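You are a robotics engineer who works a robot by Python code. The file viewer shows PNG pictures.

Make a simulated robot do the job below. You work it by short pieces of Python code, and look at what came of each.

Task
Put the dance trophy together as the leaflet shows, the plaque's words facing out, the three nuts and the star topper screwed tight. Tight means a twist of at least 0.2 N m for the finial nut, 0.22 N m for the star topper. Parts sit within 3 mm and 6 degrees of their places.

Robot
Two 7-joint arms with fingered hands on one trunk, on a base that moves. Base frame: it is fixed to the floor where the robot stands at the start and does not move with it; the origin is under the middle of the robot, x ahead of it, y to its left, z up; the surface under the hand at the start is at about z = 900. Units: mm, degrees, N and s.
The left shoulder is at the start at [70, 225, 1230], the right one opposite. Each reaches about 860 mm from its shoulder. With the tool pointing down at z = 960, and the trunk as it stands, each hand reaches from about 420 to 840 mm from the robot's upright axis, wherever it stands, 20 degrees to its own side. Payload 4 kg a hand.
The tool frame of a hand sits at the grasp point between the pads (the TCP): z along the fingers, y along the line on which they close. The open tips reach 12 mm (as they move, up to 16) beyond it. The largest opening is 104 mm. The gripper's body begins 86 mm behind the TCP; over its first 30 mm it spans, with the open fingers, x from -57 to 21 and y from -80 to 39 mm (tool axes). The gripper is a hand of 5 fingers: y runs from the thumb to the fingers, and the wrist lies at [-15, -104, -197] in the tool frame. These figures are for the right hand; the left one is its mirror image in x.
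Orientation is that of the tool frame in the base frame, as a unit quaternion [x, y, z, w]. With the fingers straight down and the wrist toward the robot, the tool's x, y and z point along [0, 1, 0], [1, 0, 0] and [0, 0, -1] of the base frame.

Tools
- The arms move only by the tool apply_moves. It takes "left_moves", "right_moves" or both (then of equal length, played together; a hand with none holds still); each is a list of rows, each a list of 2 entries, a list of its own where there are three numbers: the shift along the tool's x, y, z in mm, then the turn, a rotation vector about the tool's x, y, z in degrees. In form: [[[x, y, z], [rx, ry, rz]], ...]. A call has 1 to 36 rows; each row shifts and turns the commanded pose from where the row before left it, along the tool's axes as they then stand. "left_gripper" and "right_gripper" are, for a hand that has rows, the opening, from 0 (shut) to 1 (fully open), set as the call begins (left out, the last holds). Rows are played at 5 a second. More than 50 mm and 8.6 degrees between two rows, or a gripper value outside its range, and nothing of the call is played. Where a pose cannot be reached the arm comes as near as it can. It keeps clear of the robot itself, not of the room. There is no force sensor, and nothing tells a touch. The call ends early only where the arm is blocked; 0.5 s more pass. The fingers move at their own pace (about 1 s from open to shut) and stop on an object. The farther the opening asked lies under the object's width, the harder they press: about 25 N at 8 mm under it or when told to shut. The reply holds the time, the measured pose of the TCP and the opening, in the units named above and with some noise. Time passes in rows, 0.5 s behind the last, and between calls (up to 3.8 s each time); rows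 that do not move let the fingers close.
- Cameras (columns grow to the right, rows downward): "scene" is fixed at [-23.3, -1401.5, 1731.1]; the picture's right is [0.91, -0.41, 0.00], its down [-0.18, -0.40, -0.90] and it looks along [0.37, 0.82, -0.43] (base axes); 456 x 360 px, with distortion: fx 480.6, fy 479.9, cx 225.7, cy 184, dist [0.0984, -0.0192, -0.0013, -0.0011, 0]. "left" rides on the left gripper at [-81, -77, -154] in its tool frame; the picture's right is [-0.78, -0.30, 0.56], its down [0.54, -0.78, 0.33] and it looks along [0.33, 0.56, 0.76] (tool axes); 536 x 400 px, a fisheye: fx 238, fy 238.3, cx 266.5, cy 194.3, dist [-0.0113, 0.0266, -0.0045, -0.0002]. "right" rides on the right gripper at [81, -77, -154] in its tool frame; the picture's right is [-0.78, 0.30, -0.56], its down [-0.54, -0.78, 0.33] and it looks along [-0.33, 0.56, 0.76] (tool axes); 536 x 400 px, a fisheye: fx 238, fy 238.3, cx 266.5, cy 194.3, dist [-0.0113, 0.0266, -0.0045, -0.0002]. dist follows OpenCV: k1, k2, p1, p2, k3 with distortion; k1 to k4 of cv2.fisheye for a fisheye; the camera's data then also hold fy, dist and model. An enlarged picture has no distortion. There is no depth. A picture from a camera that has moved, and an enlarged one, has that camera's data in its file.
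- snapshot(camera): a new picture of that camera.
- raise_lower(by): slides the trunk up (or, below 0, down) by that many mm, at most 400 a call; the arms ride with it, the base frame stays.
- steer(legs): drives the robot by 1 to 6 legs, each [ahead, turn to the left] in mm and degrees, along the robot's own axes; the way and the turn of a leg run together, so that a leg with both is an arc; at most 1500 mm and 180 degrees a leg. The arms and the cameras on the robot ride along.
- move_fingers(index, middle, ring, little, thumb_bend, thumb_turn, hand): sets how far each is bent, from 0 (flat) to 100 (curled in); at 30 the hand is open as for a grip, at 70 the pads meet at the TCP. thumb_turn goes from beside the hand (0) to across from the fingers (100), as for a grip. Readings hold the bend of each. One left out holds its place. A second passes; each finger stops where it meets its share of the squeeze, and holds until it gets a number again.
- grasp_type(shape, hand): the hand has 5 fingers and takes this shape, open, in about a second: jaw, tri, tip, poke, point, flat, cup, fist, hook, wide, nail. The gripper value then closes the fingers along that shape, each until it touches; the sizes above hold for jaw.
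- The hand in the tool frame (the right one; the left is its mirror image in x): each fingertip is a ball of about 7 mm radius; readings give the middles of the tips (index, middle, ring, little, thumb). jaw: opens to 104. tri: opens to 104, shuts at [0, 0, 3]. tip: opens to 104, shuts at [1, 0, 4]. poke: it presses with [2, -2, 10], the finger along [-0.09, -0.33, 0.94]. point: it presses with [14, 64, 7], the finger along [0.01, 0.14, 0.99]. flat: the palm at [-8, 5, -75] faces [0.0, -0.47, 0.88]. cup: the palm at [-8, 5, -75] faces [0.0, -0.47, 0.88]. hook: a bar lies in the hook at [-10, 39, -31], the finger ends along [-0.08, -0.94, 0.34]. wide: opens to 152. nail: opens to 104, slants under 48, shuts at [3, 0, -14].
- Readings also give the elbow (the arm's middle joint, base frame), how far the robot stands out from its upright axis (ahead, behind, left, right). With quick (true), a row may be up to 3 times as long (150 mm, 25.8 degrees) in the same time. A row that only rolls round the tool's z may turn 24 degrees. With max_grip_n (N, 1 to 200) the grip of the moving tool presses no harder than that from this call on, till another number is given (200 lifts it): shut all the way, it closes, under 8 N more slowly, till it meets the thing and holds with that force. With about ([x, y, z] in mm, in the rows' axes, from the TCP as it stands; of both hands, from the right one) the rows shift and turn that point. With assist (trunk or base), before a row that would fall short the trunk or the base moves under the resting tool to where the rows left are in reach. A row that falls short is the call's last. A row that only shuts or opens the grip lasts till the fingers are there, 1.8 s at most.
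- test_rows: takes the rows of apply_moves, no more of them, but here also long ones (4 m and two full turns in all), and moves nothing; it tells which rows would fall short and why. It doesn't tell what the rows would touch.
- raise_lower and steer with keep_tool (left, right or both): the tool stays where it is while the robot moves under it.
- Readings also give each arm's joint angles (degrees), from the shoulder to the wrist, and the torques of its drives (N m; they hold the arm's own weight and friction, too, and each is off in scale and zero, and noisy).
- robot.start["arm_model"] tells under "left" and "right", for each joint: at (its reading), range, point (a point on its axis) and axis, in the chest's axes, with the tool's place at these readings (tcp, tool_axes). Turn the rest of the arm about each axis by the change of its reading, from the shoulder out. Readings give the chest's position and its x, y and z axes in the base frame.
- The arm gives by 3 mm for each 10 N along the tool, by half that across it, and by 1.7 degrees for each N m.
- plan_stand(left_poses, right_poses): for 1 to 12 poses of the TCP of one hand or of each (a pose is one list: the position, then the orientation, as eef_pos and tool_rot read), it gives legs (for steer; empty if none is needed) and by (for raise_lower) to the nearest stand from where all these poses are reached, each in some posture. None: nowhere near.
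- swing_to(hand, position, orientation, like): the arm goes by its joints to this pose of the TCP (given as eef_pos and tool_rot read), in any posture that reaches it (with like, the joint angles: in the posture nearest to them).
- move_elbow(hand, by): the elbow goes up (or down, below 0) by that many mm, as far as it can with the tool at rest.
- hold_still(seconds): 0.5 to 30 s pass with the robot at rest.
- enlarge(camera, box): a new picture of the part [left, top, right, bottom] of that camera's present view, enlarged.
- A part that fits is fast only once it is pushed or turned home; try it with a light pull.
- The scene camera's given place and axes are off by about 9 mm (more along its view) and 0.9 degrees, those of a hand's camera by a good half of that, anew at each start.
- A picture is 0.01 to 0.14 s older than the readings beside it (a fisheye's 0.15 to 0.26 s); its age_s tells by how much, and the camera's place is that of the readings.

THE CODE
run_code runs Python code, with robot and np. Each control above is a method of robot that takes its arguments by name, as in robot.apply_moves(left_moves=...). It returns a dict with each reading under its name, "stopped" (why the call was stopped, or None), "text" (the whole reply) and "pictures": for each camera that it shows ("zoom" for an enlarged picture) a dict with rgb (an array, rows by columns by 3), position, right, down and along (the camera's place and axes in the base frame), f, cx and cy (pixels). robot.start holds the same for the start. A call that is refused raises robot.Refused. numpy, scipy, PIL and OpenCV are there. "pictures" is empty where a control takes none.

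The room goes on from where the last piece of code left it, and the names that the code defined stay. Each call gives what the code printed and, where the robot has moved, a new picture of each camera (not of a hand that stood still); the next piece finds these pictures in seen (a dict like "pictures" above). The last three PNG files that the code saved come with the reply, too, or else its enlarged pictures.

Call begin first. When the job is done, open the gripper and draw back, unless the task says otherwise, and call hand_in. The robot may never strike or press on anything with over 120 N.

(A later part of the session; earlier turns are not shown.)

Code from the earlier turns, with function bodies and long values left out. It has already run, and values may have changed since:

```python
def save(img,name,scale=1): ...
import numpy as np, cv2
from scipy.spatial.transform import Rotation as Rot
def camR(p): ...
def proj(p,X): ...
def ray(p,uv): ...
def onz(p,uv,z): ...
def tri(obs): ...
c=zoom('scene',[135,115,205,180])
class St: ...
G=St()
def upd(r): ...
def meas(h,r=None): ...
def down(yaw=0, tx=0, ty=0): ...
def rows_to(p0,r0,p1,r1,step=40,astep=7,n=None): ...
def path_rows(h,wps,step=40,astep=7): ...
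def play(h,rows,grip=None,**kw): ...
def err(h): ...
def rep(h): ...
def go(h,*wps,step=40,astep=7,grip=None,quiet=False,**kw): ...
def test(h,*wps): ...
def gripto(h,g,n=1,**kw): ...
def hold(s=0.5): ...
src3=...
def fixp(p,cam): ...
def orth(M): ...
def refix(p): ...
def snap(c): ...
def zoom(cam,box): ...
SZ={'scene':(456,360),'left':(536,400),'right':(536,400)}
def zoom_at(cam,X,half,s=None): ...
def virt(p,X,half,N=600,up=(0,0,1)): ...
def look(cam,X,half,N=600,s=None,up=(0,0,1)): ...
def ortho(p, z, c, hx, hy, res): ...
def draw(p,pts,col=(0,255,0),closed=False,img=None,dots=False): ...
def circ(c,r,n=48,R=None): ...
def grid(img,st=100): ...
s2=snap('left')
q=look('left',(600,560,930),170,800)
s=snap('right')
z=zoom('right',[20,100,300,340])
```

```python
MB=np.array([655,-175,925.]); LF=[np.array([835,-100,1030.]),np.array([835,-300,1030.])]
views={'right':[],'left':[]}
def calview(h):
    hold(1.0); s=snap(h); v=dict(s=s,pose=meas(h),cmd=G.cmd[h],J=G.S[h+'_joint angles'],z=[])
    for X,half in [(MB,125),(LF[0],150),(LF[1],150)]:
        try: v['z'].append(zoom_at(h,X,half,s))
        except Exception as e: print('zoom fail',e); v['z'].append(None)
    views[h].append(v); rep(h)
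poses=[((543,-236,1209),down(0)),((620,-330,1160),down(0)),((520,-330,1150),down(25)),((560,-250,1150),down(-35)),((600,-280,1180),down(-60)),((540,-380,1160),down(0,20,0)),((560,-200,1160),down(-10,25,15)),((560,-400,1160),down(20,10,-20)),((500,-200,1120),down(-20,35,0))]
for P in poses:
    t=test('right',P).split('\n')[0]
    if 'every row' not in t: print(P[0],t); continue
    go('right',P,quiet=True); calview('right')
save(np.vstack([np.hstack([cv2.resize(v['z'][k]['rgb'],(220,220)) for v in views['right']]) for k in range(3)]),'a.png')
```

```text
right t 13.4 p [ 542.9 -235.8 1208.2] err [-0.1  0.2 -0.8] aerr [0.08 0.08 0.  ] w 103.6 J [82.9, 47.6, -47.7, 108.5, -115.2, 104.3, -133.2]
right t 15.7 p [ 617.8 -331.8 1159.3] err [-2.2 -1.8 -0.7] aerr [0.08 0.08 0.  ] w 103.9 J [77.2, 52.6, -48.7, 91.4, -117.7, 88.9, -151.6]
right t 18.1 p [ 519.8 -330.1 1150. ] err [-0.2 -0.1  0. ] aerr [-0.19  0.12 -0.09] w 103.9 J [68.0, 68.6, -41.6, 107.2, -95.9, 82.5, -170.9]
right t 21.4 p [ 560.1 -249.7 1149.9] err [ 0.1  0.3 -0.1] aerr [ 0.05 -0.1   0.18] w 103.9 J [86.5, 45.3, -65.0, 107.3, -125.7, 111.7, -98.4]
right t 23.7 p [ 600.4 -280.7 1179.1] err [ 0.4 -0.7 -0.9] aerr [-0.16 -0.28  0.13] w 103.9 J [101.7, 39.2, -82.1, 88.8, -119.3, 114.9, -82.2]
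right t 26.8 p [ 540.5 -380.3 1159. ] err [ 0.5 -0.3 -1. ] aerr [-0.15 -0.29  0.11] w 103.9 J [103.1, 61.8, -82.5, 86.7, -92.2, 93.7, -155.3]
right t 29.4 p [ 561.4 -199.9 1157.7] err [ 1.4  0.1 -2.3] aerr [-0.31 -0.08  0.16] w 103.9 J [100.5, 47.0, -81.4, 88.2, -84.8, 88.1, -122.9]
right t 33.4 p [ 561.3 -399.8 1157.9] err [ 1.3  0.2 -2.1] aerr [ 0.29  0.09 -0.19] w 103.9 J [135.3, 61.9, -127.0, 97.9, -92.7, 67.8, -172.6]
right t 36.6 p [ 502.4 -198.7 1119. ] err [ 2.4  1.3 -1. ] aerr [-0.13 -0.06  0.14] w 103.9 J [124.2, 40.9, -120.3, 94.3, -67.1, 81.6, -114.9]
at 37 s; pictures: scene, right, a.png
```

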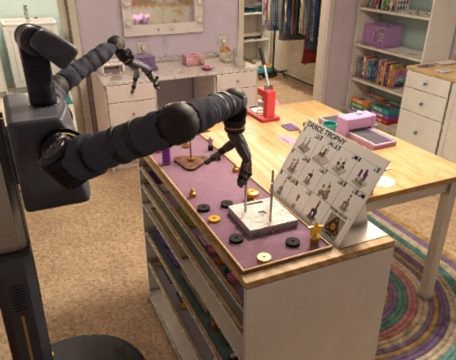

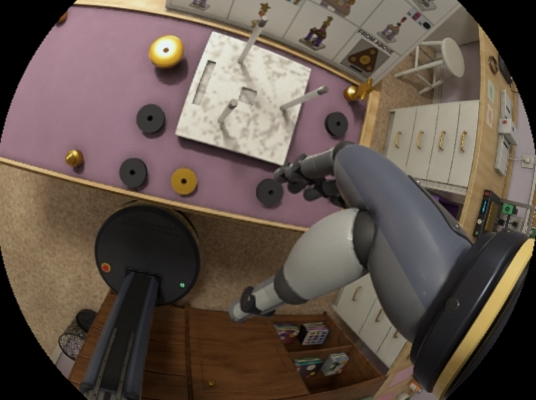

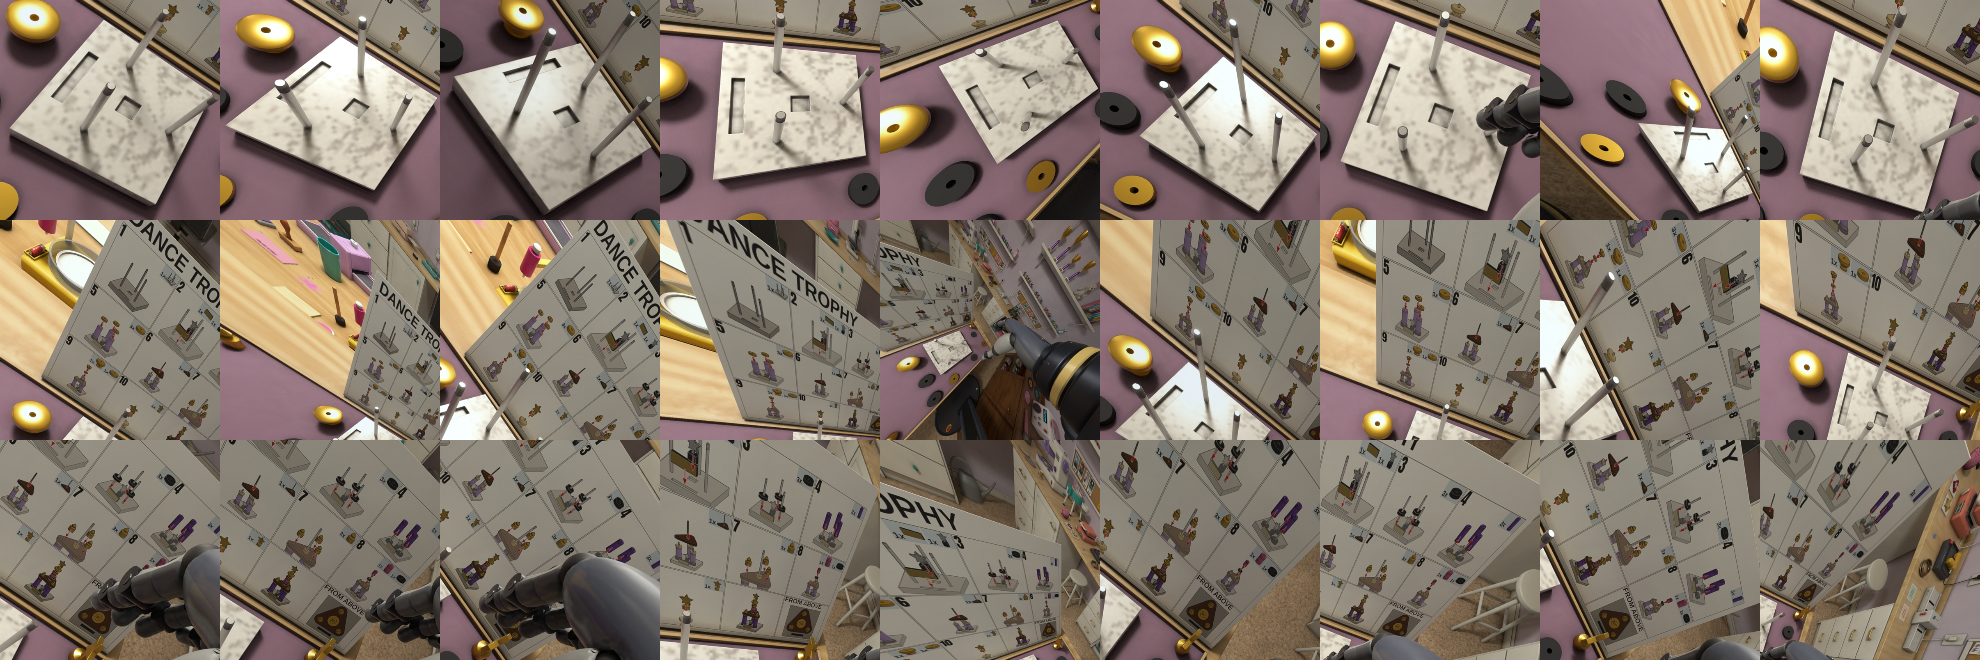

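```python
from scipy.optimize import least_squares
def rectify(p,O,U,V,nu,nv,res):
    uu,vv=np.meshgrid((np.arange(nu)-nu/2)*res,(np.arange(nv)-nv/2)*res)
    P=O+uu[...,None]*U+vv[...,None]*V
    m=proj(p,P).astype(np.float32)
    return cv2.remap(p['rgb'],m[...,0],m[...,1],cv2.INTER_CUBIC)
def unrect(pt,O,U,V,nu,nv,res): return O+(pt[:,0:1]-nu/2)*res*U+(pt[:,1:2]-nv/2)*res*V
Vl=np.array([-0.5,0,-0.866])
PL=[(MB,np.array([0,-1,0.]),np.array([-1,0,0.]),520,520,0.4),(np.array([850,-100,1030.]),np.array([0,-1,0.]),Vl,640,640,0.45),(np.array([850,-300,1030.]),np.array([0,-1,0.]),Vl,640,640,0.45)]
sift=cv2.SIFT_create(contrastThreshold=0.015)
clahe=cv2.createCLAHE(2.0,(4,4))
def tracks_for(vs,k,ref=0):
    ims=[]; F=[]
    for v in vs:
        g=cv2.cvtColor(rectify(v['z'][k],*PL[k]),cv2.COLOR_RGB2GRAY); ims.append(g)
        F.append(sift.detectAndCompute(clahe.apply(g),None))
    def norm(g):
        g=g.astype(np.float32); a=cv2.GaussianBlur(g,(0,0),1.2); m=cv2.GaussianBlur(g,(0,0),10)
        return np.clip(128+600*(a-m)/(m+10),0,255).astype(np.uint8)
    g0=norm(ims[ref]); 
    p0=cv2.goodFeaturesToTrack(g0,400,0.02,12,blockSize=9).reshape(-1,2)
    T={}
    for i in range(len(vs)):
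        if i==ref: T[i]=(p0,np.ones(len(p0),bool)); continue
        if F[i][1] is None: continue
        ms=cv2.BFMatcher().knnMatch(F[ref][1],F[i][1],k=2); ms=[m for m,n in ms if m.distance<0.8*n.distance]
        if len(ms)<12: continue
        a=np.float32([F[ref][0][m.queryIdx].pt for m in ms]); b=np.float32([F[i][0][m.trainIdx].pt for m in ms])
        H,inl=cv2.findHomography(a,b,cv2.RANSAC,2.0)
        if H is None or inl.sum()<12: continue
        w=norm(cv2.warpPerspective(ims[i],H,g0.shape[::-1],flags=cv2.INTER_CUBIC|cv2.WARP_INVERSE_MAP))
        p1,st,e=cv2.calcOpticalFlowPyrLK(g0,w,p0.astype(np.float32),None,winSize=(25,25),maxLevel=1)
        ok=(st.ravel()==1)&(np.linalg.norm(p1-p0,axis=1)<1.5)
        for j in np.where(ok)[0]:
            A=cv2.getRectSubPix(g0,(25,25),tuple(p0[j])).astype(float); B=cv2.getRectSubPix(w,(25,25),tuple(p1[j])).astype(float)
            if not np.corrcoef(A.ravel(),B.ravel())[0,1]>0.88: ok[j]=False
        T[i]=(cv2.perspectiveTransform(p1.reshape(-1,1,2),H).reshape(-1,2),ok)
    obs=[]
    for j in range(len(p0)):
        o=[(i,proj(vs[i]['z'][k],unrect(T[i][0][j:j+1],*PL[k]))[0]) for i in T if T[i][1][j]]
        if len(o)>=4: obs.append((k,o))
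    print(k,{i:int(T[i][1].sum()) for i in T},len(obs))
    return obs,ims
vs=views['right']; OB=[]
for k in range(3):
    o,ims=tracks_for(vs,k,ref=[0,5,5][k]); OB+=o
def build(vs,OB):
    pi=[];vi=[];D=[]
    for j,(k,o) in enumerate(OB):
        for i,uv in o:
            z=vs[i]['z'][k]; d=np.array([(uv[0]-z['cx'])/z['f'],(uv[1]-z['cy'])/z['f'],1]); D.append(d/np.linalg.norm(d)); pi.append(j); vi.append(i)
    return np.array(pi),np.array(vi),np.array(D)
def resid(Rs,ts,pi,vi,D,ret=False):
    d=np.einsum('nji,nj->ni',Rs[vi],D); o=ts[vi]
    M=np.eye(3)-d[:,:,None]*d[:,None,:]; n=pi.max()+1
    A=np.zeros((n,3,3)); b=np.zeros((n,3)); np.add.at(A,pi,M); np.add.at(b,pi,np.einsum('nij,nj->ni',M,o))
    X=np.linalg.solve(A+1e-9*np.eye(3),b[...,None])[...,0]
    r=np.einsum('nij,nj->ni',M,X[pi]-o)/np.linalg.norm(X[pi]-o,axis=1,keepdims=True)*400
    return (X,r) if ret else r.ravel()
pi,vi,D=build(vs,OB)
for mode in ['meas','cmd']:
    Rr=np.array([orth(v['s']['R_raw']) for v in vs]); tr=np.array([v['s']['pos_raw'] for v in vs])
    if mode=='cmd':
        for i,v in enumerate(vs):
            dq=v['cmd'][1]*v['pose'][1].inv(); tr[i]=v['cmd'][0]+dq.apply(tr[i]-v['pose'][0]); Rr[i]=Rr[i]@dq.as_matrix().T
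    def f(x): return resid(Rot.from_rotvec(x[:3]).as_matrix()@Rr, tr+np.einsum('nji,j->ni',Rr,x[3:6]),pi,vi,D)
    o=least_squares(f,np.zeros(6),loss='soft_l1',f_scale=0.5,x_scale=[.01]*3+[1]*3)
    print(mode,np.degrees(o.x[:3]),o.x[3:],'rms0',np.sqrt(np.mean(f(np.zeros(6))**2)*3),'rms',np.sqrt(np.mean(o.fun**2)*3))
```

```text
0 {0: 96, 1: 36, 2: 31, 3: 52, 4: 42, 5: 35, 6: 48, 7: 35, 8: 46} 50
1 {0: 161, 1: 167, 2: 163, 3: 163, 4: 121, 5: 208, 6: 158, 7: 148, 8: 103} 171
2 {0: 189, 1: 237, 2: 141, 3: 249, 4: 243, 5: 361, 6: 244, 7: 238, 8: 243} 248
meas [-0.08  0.32  0.65] [-0.14  4.85  9.88] rms0 2.4028527754224633 rms 0.7617960946793891
cmd [-0.01  0.13  0.66] [-1.09  3.67  6.73] rms0 2.5415842251447995 rms 1.6037654544266309
at 37 s; pictures: none, as the robot has not moved
```

```python
def fit_full(vs,pi,vi,D,cams,sp=0.5,sa=0.08,w=8):
    Rr=np.array([orth(v['s']['R_raw']) for v in vs]); tr=np.array([v['s']['pos_raw'] for v in vs]); n=len(vs)
    ci=np.array([cams.index(v['s']['cam']) for v in vs]); nc=len(cams)
    tp=np.array([v['pose'][0] for v in vs])
    def poses(x):
        c=x[:6*nc].reshape(nc,6)[ci]; e=x[6*nc:].reshape(n,6)
        R=Rot.from_rotvec(np.radians(c[:,:3])).as_matrix()@Rr; t=tr+np.einsum('nji,nj->ni',Rr,c[:,3:])
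        dq=Rot.from_rotvec(np.radians(e[:,:3]))
        return R@dq.inv().as_matrix(), tp+dq.apply(t-tp)+e[:,3:]
    def f(x):
        e=x[6*nc:].reshape(n,6); c=x[:6*nc].reshape(nc,6)
        r=resid(*poses(x),pi,vi,D)*w; r=r/np.sqrt(np.sqrt(1+r**2))
        return np.r_[r,(e[:,:3]/sa).ravel(),(e[:,3:]/sp).ravel(),(c[:,:3]/0.5).ravel(),(c[:,3:]/5).ravel()]
    o=least_squares(f,np.zeros(6*nc+6*n))
    X,r=resid(*poses(o.x),pi,vi,D,True)
    cov=np.linalg.inv(o.jac.T@o.jac)
    print('cal',o.x[:6*nc].reshape(nc,6),'sd',np.sqrt(np.diag(cov))[:6*nc],'median res',np.median(np.linalg.norm(r,axis=1)))
    e=o.x[6*nc:].reshape(n,6)
    for i in range(n): print(vs[i]['s']['cam'],e[i],' meas-cmd',vs[i]['pose'][0]-vs[i]['cmd'][0])
    return o.x,X,poses(o.x)
x,X,PS=fit_full(vs,pi,vi,D,['right'])
ks=np.array([k for k,o in OB]); print('marble z',np.percentile(X[ks==0,2],[10,50,90]))
for v in vs:
    p,q=v['pose']; print(q.inv().apply(v['s']['pos_raw']-p), (q.inv().apply(v['s']['R_raw'])*100).ravel())
```

```text
cal [[ 0.17  0.16  0.51 -0.91  2.76  9.16]] sd [0.07 0.06 0.08 0.56 0.47 0.62] median res 0.045549054573025154
right [ 0.03 -0.03  0.08 -0.39 -0.15  0.56]  meas-cmd [-0.1  0.2 -0.8]
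right [-0.    0.15 -0.15  0.68 -1.3  -0.42]  meas-cmd [-2.2 -1.8 -0.7]
right [-0.1   0.03  0.01  0.08 -0.54  0.14]  meas-cmd [-0.2 -0.1  0. ]
right [ 0.05 -0.01  0.08  0.13 -0.37 -0.35]  meas-cmd [ 0.1  0.3 -0.1]
right [-0.03  0.03  0.06 -0.39  0.01  0.02]  meas-cmd [ 0.4 -0.7 -0.9]
right [ 0.05 -0.03  0.    0.07  1.2   0.17]  meas-cmd [ 0.5 -0.3 -1. ]
right [ 0.03 -0.03 -0.04 -0.03  0.92 -0.13]  meas-cmd [ 1.4  0.1 -2.3]
right [-0.   -0.12  0.04 -0.33  0.32 -0.29]  meas-cmd [ 1.3  0.2 -2.1]
right [-0.05  0.   -0.06  0.18 -0.09  0.3 ]  meas-cmd [ 2.4  1.3 -1. ]
marble z [933.69 934.63 935.05]
[  82.82  -76.62 -153.87] [-77.5   29.56 -55.85 -53.52 -77.69  33.16 -33.59  55.59  76.04]
[  84.62  -76.92 -155.27] [-77.37  29.73 -55.95 -53.79 -77.49  33.21 -33.48  55.78  75.94]
[  82.89  -76.21 -155.22] [-77.64  29.67 -55.61 -53.54 -77.59  33.34 -33.26  55.66  76.12]
[  83.36  -77.25 -154.12] [-77.5   29.37 -55.95 -53.47 -77.69  33.27 -33.69  55.71  75.9 ]
[  81.84  -78.14 -155.65] [-77.71  29.54 -55.59 -53.29 -77.86  33.12 -33.5   55.36  76.25]
[  81.4   -76.7  -155.55] [-77.68  29.52 -55.63 -53.34 -77.79  33.2  -33.48  55.46  76.17]
[  81.3   -76.43 -154.79] [-77.6   29.71 -55.63 -53.5  -77.74  33.08 -33.41  55.44  76.22]
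[  80.61  -77.57 -155.12] [-77.59  29.67 -55.67 -53.59 -77.57  33.34 -33.28  55.71  76.09]
[  81.67  -77.33 -153.5 ] [-77.56  29.74 -55.67 -53.59 -77.63  33.19 -33.35  55.58  76.14]
at 37 s; pictures: none, as the robot has not moved
```

```python
MNT={'right':(np.array([81,-77,-154.]),orth(np.array([[-77.57,29.62,-55.73],[-53.5,-77.68,33.21],[-33.45,55.58,76.1]])/100))}
Mx=np.diag([-1,1,1.]); Rm=MNT['right'][1]@Mx; Rm[0]*=-1
MNT['left']=(np.array([-81,-77,-154.]),Rm); print(Rm)
def campose(h,p,q): return MNT[h][1]@q.as_matrix().T, p+q.apply(MNT[h][0])
def fk(h,J,chest=(0,0,1230.),axes=np.eye(3)):
    m=robot.start['arm_model'][h]; p=np.array(m['tcp']); R=np.array(m['tool_axes']).T
    for i in range(6,-1,-1):
        Q=Rot.from_rotvec(np.array(m['axis'][i])/np.linalg.norm(m['axis'][i])*np.radians(J[i]-m['at'][i])).as_matrix(); o=np.array(m['point'][i])
        p=o+Q@(p-o); R=Q@R
    return np.array(chest)+axes.T@p, Rot.from_matrix(orth(axes.T@R))
import copy
for mode in ['given','meas','cmd','fk']:
    vs2=[]
    for v in vs:
        v2=dict(v); s=dict(v['s'])
        if mode!='given':
            P={'meas':v['pose'],'cmd':v['cmd'],'fk':fk('right',v['J'])}[mode]
            s['R_raw'],s['pos_raw']=campose('right',*P)
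        v2['s']=s; vs2.append(v2)
    print(mode); x,X,PS=fit_full(vs2,pi,vi,D,['right'])
    ks=np.array([k for k,o in OB]); print('marble z',np.percentile(X[ks==0,2],[10,50,90]))
for h,p,q,r in G.log[-9:]: print(r['chest position'],r['chest axes'],r['robot x, y, heading'])
```

```text
[[-0.78 -0.3   0.56]
 [ 0.54 -0.78  0.33]
 [ 0.33  0.56  0.76]]
given
cal [[ 0.17  0.16  0.51 -0.91  2.76  9.16]] sd [0.07 0.06 0.08 0.56 0.47 0.62] median res 0.045549054573025154
right [ 0.03 -0.03  0.08 -0.39 -0.15  0.56]  meas-cmd [-0.1  0.2 -0.8]
right [-0.    0.15 -0.15  0.68 -1.3  -0.42]  meas-cmd [-2.2 -1.8 -0.7]
right [-0.1   0.03  0.01  0.08 -0.54  0.14]  meas-cmd [-0.2 -0.1  0. ]
right [ 0.05 -0.01  0.08  0.13 -0.37 -0.35]  meas-cmd [ 0.1  0.3 -0.1]
right [-0.03  0.03  0.06 -0.39  0.01  0.02]  meas-cmd [ 0.4 -0.7 -0.9]
right [ 0.05 -0.03  0.    0.07  1.2   0.17]  meas-cmd [ 0.5 -0.3 -1. ]
right [ 0.03 -0.03 -0.04 -0.03  0.92 -0.13]  meas-cmd [ 1.4  0.1 -2.3]
right [-0.   -0.12  0.04 -0.33  0.32 -0.29]  meas-cmd [ 1.3  0.2 -2.1]
right [-0.05  0.   -0.06  0.18 -0.09  0.3 ]  meas-cmd [ 2.4  1.3 -1. ]
marble z [933.69 934.63 935.05]
meas
cal [[ 0.17  0.18  0.48 -0.68  2.42  9.36]] sd [0.07 0.06 0.08 0.55 0.47 0.62] median res 0.04559158503473725
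right [-0.05 -0.04  0.04 -0.19 -0.14 -0.27]  meas-cmd [-0.1  0.2 -0.8]
right [-0.13  0.06 -0.    0.87  0.71  0.26]  meas-cmd [-2.2 -1.8 -0.7]
right [-0.    0.02  0.07 -0.15  0.37  0.37]  meas-cmd [-0.2 -0.1  0. ]
right [-0.11 -0.03 -0.01  0.95 -0.1  -0.71]  meas-cmd [ 0.1  0.3 -0.1]
right [ 0.11  0.06 -0.08 -0.74  0.65  0.53]  meas-cmd [ 0.4 -0.7 -0.9]
right [ 0.08  0.01 -0.11  0.18  0.29  0.65]  meas-cmd [ 0.5 -0.3 -1. ]
right [ 0.08  0.06 -0.02  0.23 -0.4  -0.32]  meas-cmd [ 1.4  0.1 -2.3]
right [ 0.08 -0.12  0.12 -0.84 -0.92 -0.02]  meas-cmd [ 1.3  0.2 -2.1]
right [ 0.04  0.02 -0.01 -0.3  -0.46 -0.49]  meas-cmd [ 2.4  1.3 -1. ]
marble z [933.39 934.31 934.75]
cmd
cal [[0.15 0.28 0.39 1.01 1.41 7.61]] sd [0.07 0.06 0.08 0.56 0.47 0.62] median res 0.04550035603477779
right [ 0.05  0.06 -0.01 -0.01 -0.33 -0.38]  meas-cmd [-0.1  0.2 -0.8]
right [-0.03  0.18 -0.06 -1.56 -0.94  0.31]  meas-cmd [-2.2 -1.8 -0.7]
right [-0.16  0.11 -0.07  0.11  0.64  1.09]  meas-cmd [-0.2 -0.1  0. ]
right [-0.02 -0.03  0.12  0.88  0.03  0.17]  meas-cmd [ 0.1  0.3 -0.1]
right [ 0.03 -0.07 -0.   -0.89 -0.06  0.39]  meas-cmd [ 0.4 -0.7 -0.9]
right [-0.04 -0.23 -0.01 -0.2   0.47  0.54]  meas-cmd [ 0.5 -0.3 -1. ]
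right [-0.19  0.02  0.13  0.56  0.22 -1.28]  meas-cmd [ 1.4  0.1 -2.3]
right [ 0.39 -0.04 -0.11  0.46 -1.17 -1.13]  meas-cmd [ 1.3  0.2 -2.1]
right [-0.03  0.01  0.15  0.65  1.13  0.29]  meas-cmd [ 2.4  1.3 -1. ]
marble z [938.98 939.82 940.32]
fk
cal [[ 0.2   0.17  0.4  -0.95  2.78  9.82]] sd [0.07 0.06 0.08 0.55 0.47 0.62] median res 0.04570783673849503
right [ 0.11 -0.    0.    0.04 -0.49 -0.36]  meas-cmd [-0.1  0.2 -0.8]
right [-0.03  0.15 -0.01  0.29  0.16 -0.21]  meas-cmd [-2.2 -1.8 -0.7]
right [-0.02 -0.05  0.01 -0.4  -0.    0.38]  meas-cmd [-0.2 -0.1  0. ]
right [ 0.    0.03 -0.02  0.21 -0.08 -0.08]  meas-cmd [ 0.1  0.3 -0.1]
right [-0.02 -0.01  0.02 -0.03 -0.02  0.39]  meas-cmd [ 0.4 -0.7 -0.9]
right [-0.01 -0.04  0.   -0.25  0.48  0.21]  meas-cmd [ 0.5 -0.3 -1. ]
right [ 0.    0.04 -0.02  0.03 -0.26 -0.94]  meas-cmd [ 1.4  0.1 -2.3]
right [ 0.02 -0.09  0.01 -0.1  -0.42  0.72]  meas-cmd [ 1.3  0.2 -2.1]
right [ 0.03 -0.01  0.06  0.21  0.64 -0.11]  meas-cmd [ 2.4  1.3 -1. ]
marble z [929.32 930.26 930.74]
[0.1, -0.6, 1234.1] [[1.0, 0.0, 0.0], [0.0, 1.0, -0.0001], [0.0, 0.0001, 1.0]] [2.2, -0.8, -0.1]
[-0.1, -0.2, 1233.9] [[1.0, 0.0, 0.0002], [0.0, 1.0, -0.0005], [-0.0002, 0.0005, 1.0]] [2.2, -0.8, -0.1]
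[0.6, -0.4, 1233.9] [[1.0, 0.0001, -0.0004], [-0.0001, 1.0, -0.0002], [0.0004, 0.0002, 1.0]] [2.2, -0.8, -0.1]
[0.0, -1.1, 1234.6] [[1.0, 0.0, 0.0001], [0.0, 1.0, 0.0003], [-0.0001, -0.0003, 1.0]] [2.2, -0.8, -0.1]
[0.5, -0.3, 1234.3] [[1.0, 0.0, -0.0004], [0.0, 1.0, -0.0003], [0.0004, 0.0003, 1.0]] [2.2, -0.8, -0.1]
[0.4, -0.4, 1234.2] [[1.0, 0.0, -0.0001], [0.0, 1.0, 0.0002], [0.0001, -0.0002, 1.0]] [2.2, -0.8, -0.1]
[0.9, -0.6, 1234.3] [[1.0, 0.0, 0.0001], [0.0, 1.0, 0.0005], [-0.0001, -0.0005, 1.0]] [2.2, -0.8, -0.1]
[-0.2, -0.2, 1235.5] [[1.0, 0.0001, 0.0003], [-0.0001, 1.0, -0.0004], [-0.0003, 0.0004, 1.0]] [2.2, -0.8, -0.1]
[-0.1, 1.0, 1233.7] [[1.0, 0.0, 0.0], [0.0, 1.0, 0.0001], [0.0, -0.0001, 1.0]] [2.2, -0.8, -0.1]
at 37 s; pictures: none, as the robot has not moved
```

```python
G.cal['right']=(np.radians([0.18,0.17,0.46]),np.array([-0.85,2.7,9.5]))
go('right',((600,-250,1150),down(0,10,0)))
for i in range(5):
    r=gripto('right',None); s=r['pictures']['right']; p,q=meas('right')
    print(p, s['position']-q.apply(MNT['right'][0]), fk('right',r['right_joint angles'],(0,0,1234.2))[0], r['chest position'])
for v in vs: print(fk('right',v['J'],(0,0,1234.2))[0]-v['pose'][0])
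X2=X[ks>0]+[0,0,4]; c=X2.mean(0); n=np.linalg.svd(X2-c)[2][2]; print(c,n)
n=n*np.sign(n[2]); Ul=np.cross([0,0,1.],n); Ul/=np.linalg.norm(Ul); Ul*=-np.sign(Ul[1]); Vl=np.cross(Ul,n); Vl*=-np.sign(Vl[2]); print(Ul,Vl)
LC=c
s=snap('right'); z=zoom_at('right',c,260,s)
save(grid(rectify(z,c,Ul,Vl,1000,800,0.5)),'a.png')
```

```text
right t 38.2 p [ 600.3 -250.6 1149.5] err [ 0.3 -0.6 -0.5] aerr [-0.18 -0.1  -0.23] w 103.9 J [124.8, 44.9, -118.4, 90.3, -84.5, 67.3, -136.9]
Traceback (most recent call last):
  File "code12", line 5, in <module>
    r=gripto('right',None); s=r['pictures']['right']; p,q=meas('right')
                              ~~~~~~~~~~~~~^^^^^^^^^
KeyError: 'right'
at 38 s; pictures: scene, right
```

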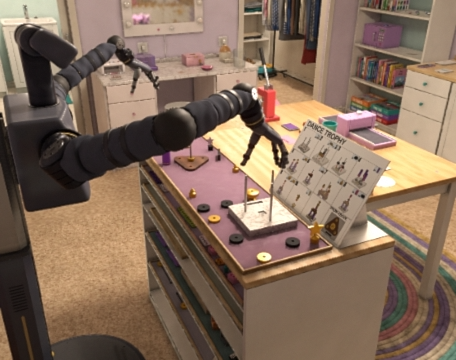

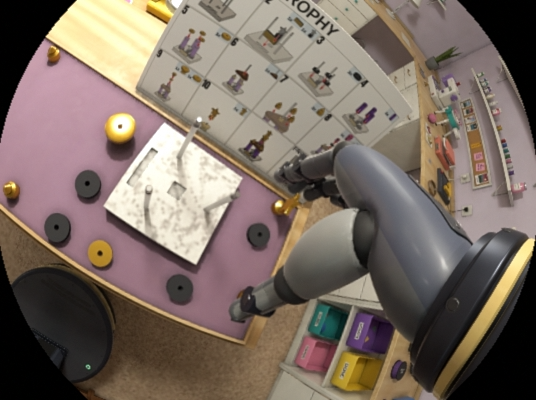

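```python
for i in range(5):
    r=gripto('right',None); s=snap('right'); p,q=meas('right')
    print(p, s['pos_raw']-q.apply(MNT['right'][0]), fk('right',r['right_joint angles'],(0,0,1234.2))[0], r['chest position'])
for v in vs: print(fk('right',v['J'],(0,0,1234.2))[0]-v['pose'][0])
X2=X[ks>0]+[0,0,4]; c=X2.mean(0); n=np.linalg.svd(X2-c)[2][2]; print(c,n)
n=n*np.sign(n[2]); Ul=np.cross([0,0,1.],n); Ul/=np.linalg.norm(Ul); Ul*=-np.sign(Ul[1]); Vl=np.cross(Ul,n); Vl*=-np.sign(Vl[2]); print(Ul,Vl)
LC=c
s=snap('right'); z=zoom_at('right',c,260,s)
save(grid(rectify(z,c,Ul,Vl,1000,800,0.5)),'a.png')
```

```text
[ 600.1 -250.5 1149.4] [ 600.06 -250.02 1150.42] [ 599.63 -251.34 1151.02] [0.1, 1.3, 1233.5]
[ 600.1 -250.6 1149.4] [ 600.06 -250.12 1150.42] [ 599.63 -251.34 1151.02] [0.1, 1.2, 1233.5]
[ 600.1 -250.5 1149.4] [ 600.06 -250.02 1150.42] [ 599.63 -251.34 1151.02] [0.1, 1.3, 1233.5]
[ 600.1 -250.5 1149.3] [ 599.7  -250.34 1150.47] [ 599.63 -251.34 1151.02] [0.1, 1.2, 1233.5]
[ 600.1 -250.5 1149.3] [ 599.7  -250.34 1150.47] [ 599.63 -251.34 1151.02] [0.1, 1.3, 1233.5]
[-0.67  0.34  0.36]
[0.02 0.53 0.82]
[-0.29  0.59  0.29]
[ 0.38 -0.18 -0.31]
[-1.21  0.34  0.49]
[ 0.05 -0.08  0.59]
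[ 0.09 -0.39  0.89]
[-1.44 -0.15 -0.68]
[-0.49 -1.22 -0.3 ]
[ 834.56 -229.49 1008.8 ] [-0.87 -0.01  0.5 ]
[ 0.01 -1.    0.  ] [-0.5  -0.01 -0.87]
at 40 s; pictures: scene, a.png
```

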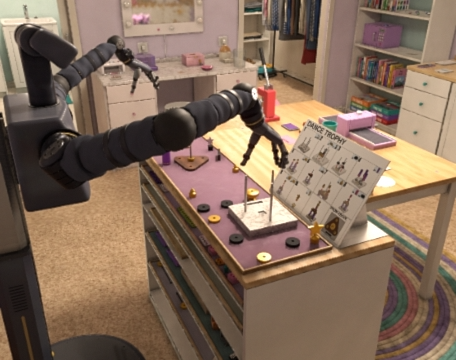

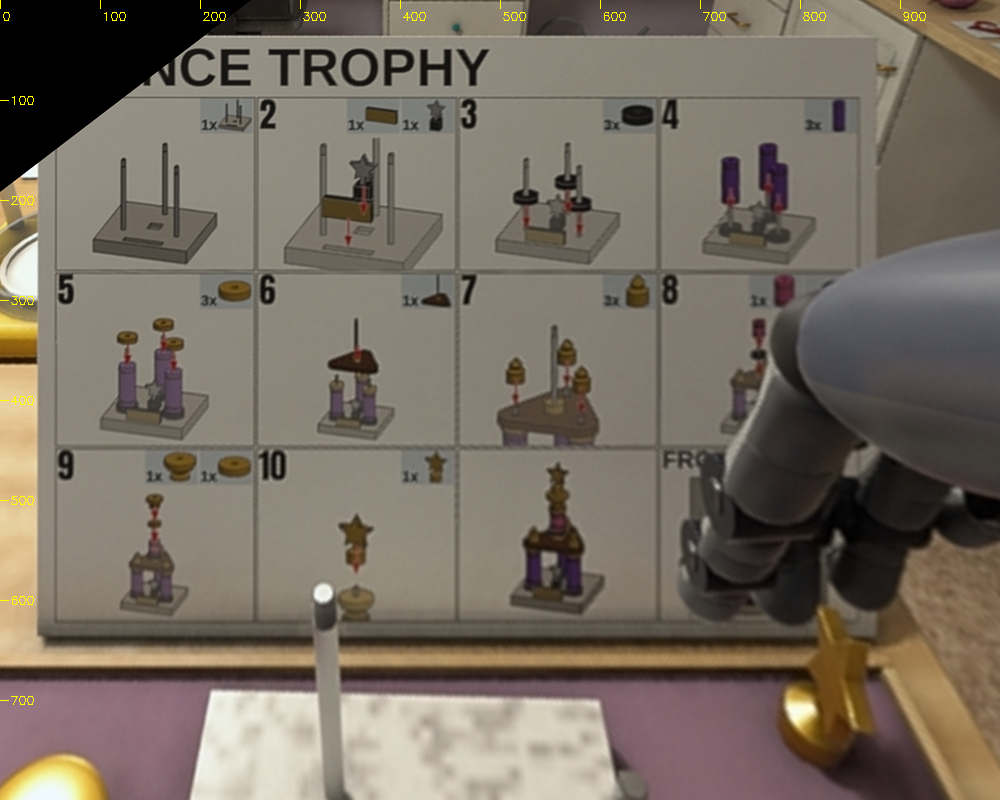

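```python
go('right',((620,-340,1150),down(0,10,0)))
s=snap('right')
def panel(col,row,s=s):
    c0=LC+Ul*((157+201*col-500)*0.5)+Vl*((185+176*row-400)*0.5)
    z=zoom_at('right',c0,62,s); return rectify(z,c0,Ul,Vl,660,580,0.16)
save(np.hstack([panel(1,0),panel(2,0),panel(2,1)]),'a.png')
save(np.hstack([panel(3,1),panel(0,2),panel(1,2)]),'b.png')
save(np.hstack([panel(2,2),panel(3,2),panel(1,1)]),'c.png')
```

```text
right t 41.0 p [ 619.  -340.7 1150.8] err [-1.  -0.7  0.8] aerr [0.02 0.06 0.24] w 103.9 J [122.6, 50.8, -117.9, 80.4, -81.9, 67.4, -153.1]
at 41 s; pictures: scene, right, a.png, b.png, c.png
```

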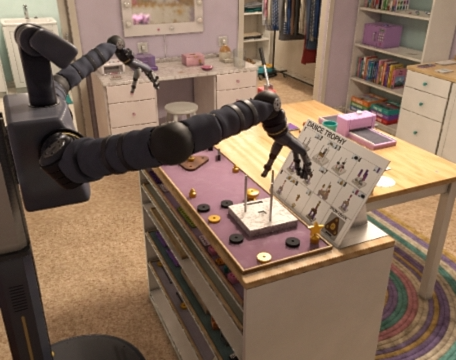

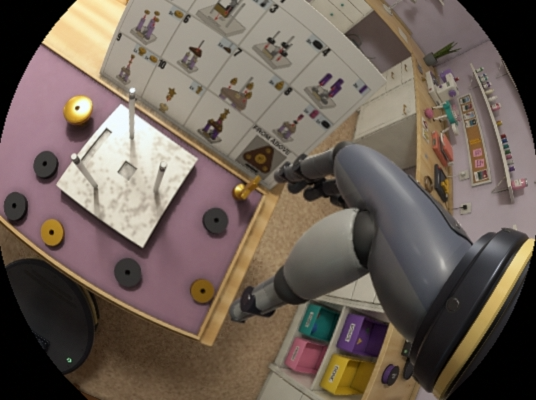

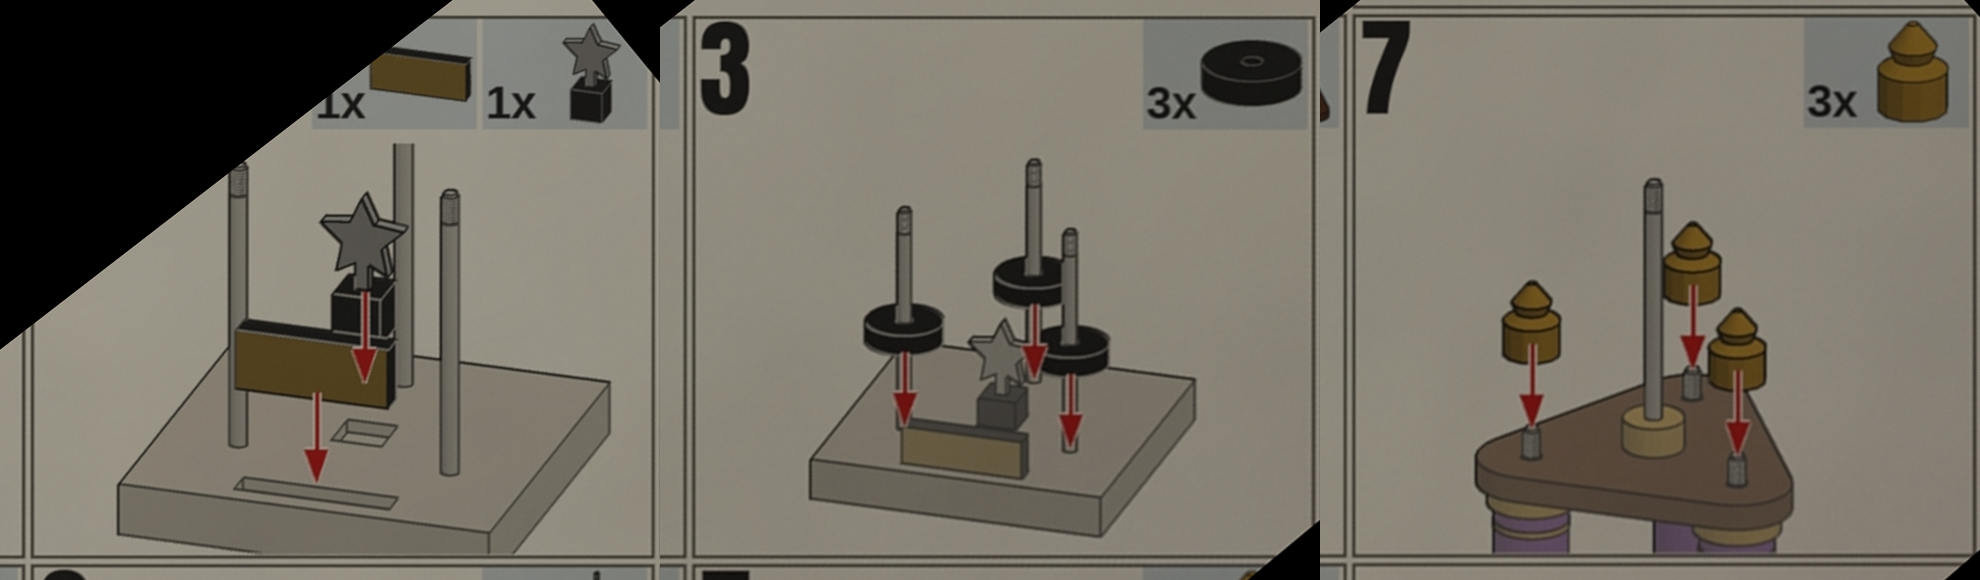

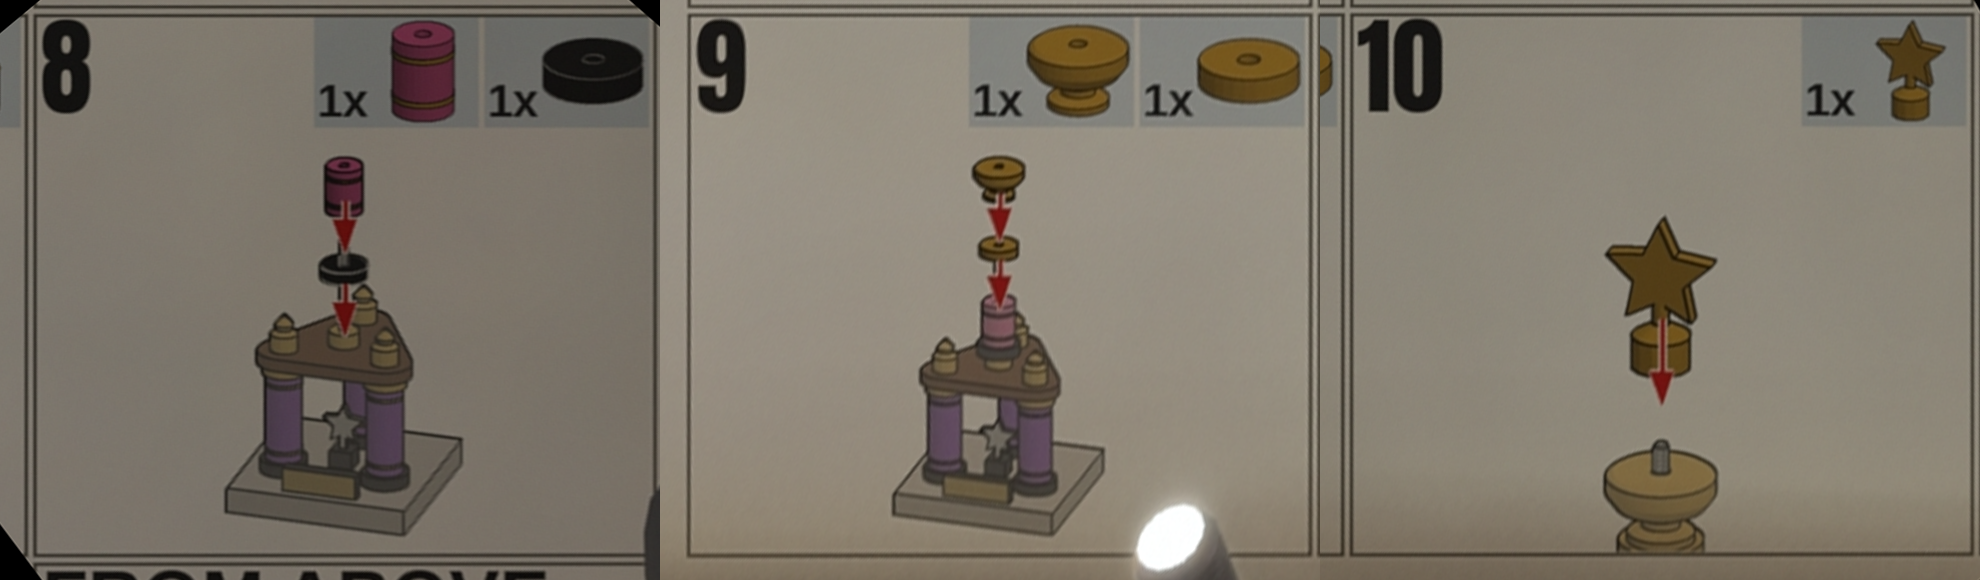

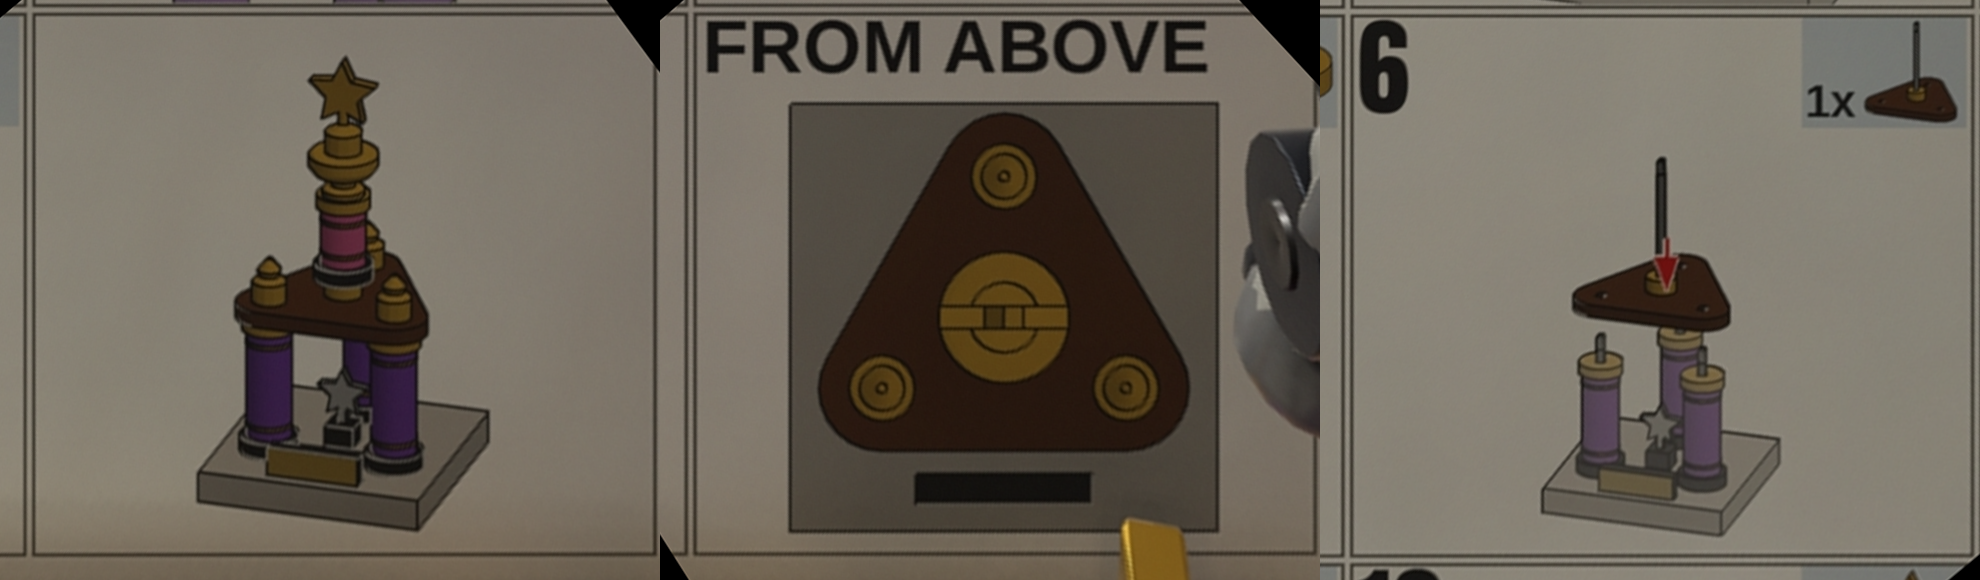

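```python
PARK_R=((450,-560,1180),down(-25))
print(test('right',PARK_R))
go('right',PARK_R)
go('left',((520,250,1160),down(0)))
poses=[((560,50,1150),down(0)),((600,-60,1160),down(-10)),((540,-50,1160),down(-40)),((600,-150,1170),down(-40)),((600,0,1170),down(-75)),((560,-50,1160),down(-20,20,0)),((560,-150,1160),down(-30,25,-15)),((600,50,1160),down(-40,10,20)),((520,-80,1130),down(-5,35,0)),((600,-120,1170),down(15,15,0))]
for P in poses:
    t=test('left',P).split('\n')[0]
    if 'every row' not in t: print(P[0],t); continue
    go('left',P,quiet=True); calview('left'); views['left'][-1]['chest']=G.S['chest position']
save(np.vstack([np.hstack([cv2.resize(v['z'][k]['rgb'],(200,200)) for v in views['left']]) for k in range(3)]),'a.png')
```

```text
every row is in reach
right fingertips at the last pose, as now bent (base frame): [[505.0, -579.0, 1176.0], [499.0, -595.0, 1175.0], [492.0, -611.0, 1179.0], [484.0, -623.0, 1198.0], [397.0, -535.0, 1177.0]]
right t 43.0 p [ 451.8 -560.4 1180.7] err [ 1.8 -0.4  0.7] aerr [ 0.16 -0.04  0.35] w 103.9 J [142.7, 92.8, -114.3, 100.5, -106.3, 86.4, -150.5]
left t 45.8 p [ 520.2  250.6 1161.3] err [0.2 0.6 1.3] aerr [-0.16 -0.16  0.24] w 103.8 J [73.3, 54.1, -45.4, 117.2, 63.2, -99.9, 49.0]
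left t 48.6 p [ 559.    51.6 1148.2] err [-1.   1.6 -1.8] aerr [-0.16 -0.16  0.24] w 103.8 J [87.2, 24.0, -65.6, 102.7, 55.6, -101.9, 67.3]
left t 50.8 p [ 600.7  -61.  1160.6] err [ 0.7 -1.   0.6] aerr [-0.06  0.25  0.18] w 103.8 J [90.5, 6.1, -67.1, 80.2, 53.8, -93.5, 56.0]
left t 53.2 p [ 539.5  -49.8 1159.6] err [-0.5  0.2 -0.4] aerr [-0.04  0.36  0.05] w 103.8 J [85.5, 15.0, -61.3, 94.6, 66.0, -87.2, 33.1]
left t 55.3 p [ 599.4 -147.9 1169.4] err [-0.6  2.1 -0.6] aerr [ 0.1   0.05 -0.1 ] w 103.8 J [91.2, -3.3, -65.5, 65.1, 64.5, -79.2, 25.0]
left t 57.7 p [ 597.5    2.4 1170.3] err [-2.5  2.4  0.3] aerr [ 0.    0.   -0.18] w 103.8 J [84.4, 15.4, -53.7, 70.9, 86.9, -86.4, -22.6]
left t 60.9 p [ 558.6  -50.7 1160. ] err [-1.4 -0.7 -0. ] aerr [-0.04  0.19 -0.08] w 103.8 J [94.8, 4.3, -69.2, 69.7, 75.0, -99.1, 42.5]
left t 63.0 p [ 559.1 -148.8 1158.6] err [-0.9  1.2 -1.4] aerr [-0.03  0.   -0.08] w 103.8 J [98.2, -10.8, -73.4, 41.7, 91.8, -89.2, 28.5]
left t 66.3 p [ 598.3   51.  1159.1] err [-1.7  1.  -0.9] aerr [-0.23  0.19  0.18] w 103.8 J [106.1, 21.4, -88.7, 87.2, 76.8, -80.9, 21.0]
left t 69.2 p [ 520.1  -78.2 1128.9] err [ 0.1  1.8 -1.1] aerr [ 0.03  0.02 -0.03] w 103.8 J [101.5, -1.3, -85.3, 60.6, 96.3, -98.4, 57.9]
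left t 71.7 p [ 600.4 -118.5 1169.5] err [ 0.4  1.5 -0.5] aerr [-0.03  0.25  0.01] w 103.8 J [107.9, -12.9, -89.4, 43.8, 83.8, -93.3, 70.6]
at 72 s; pictures: scene, right, left, a.png
```

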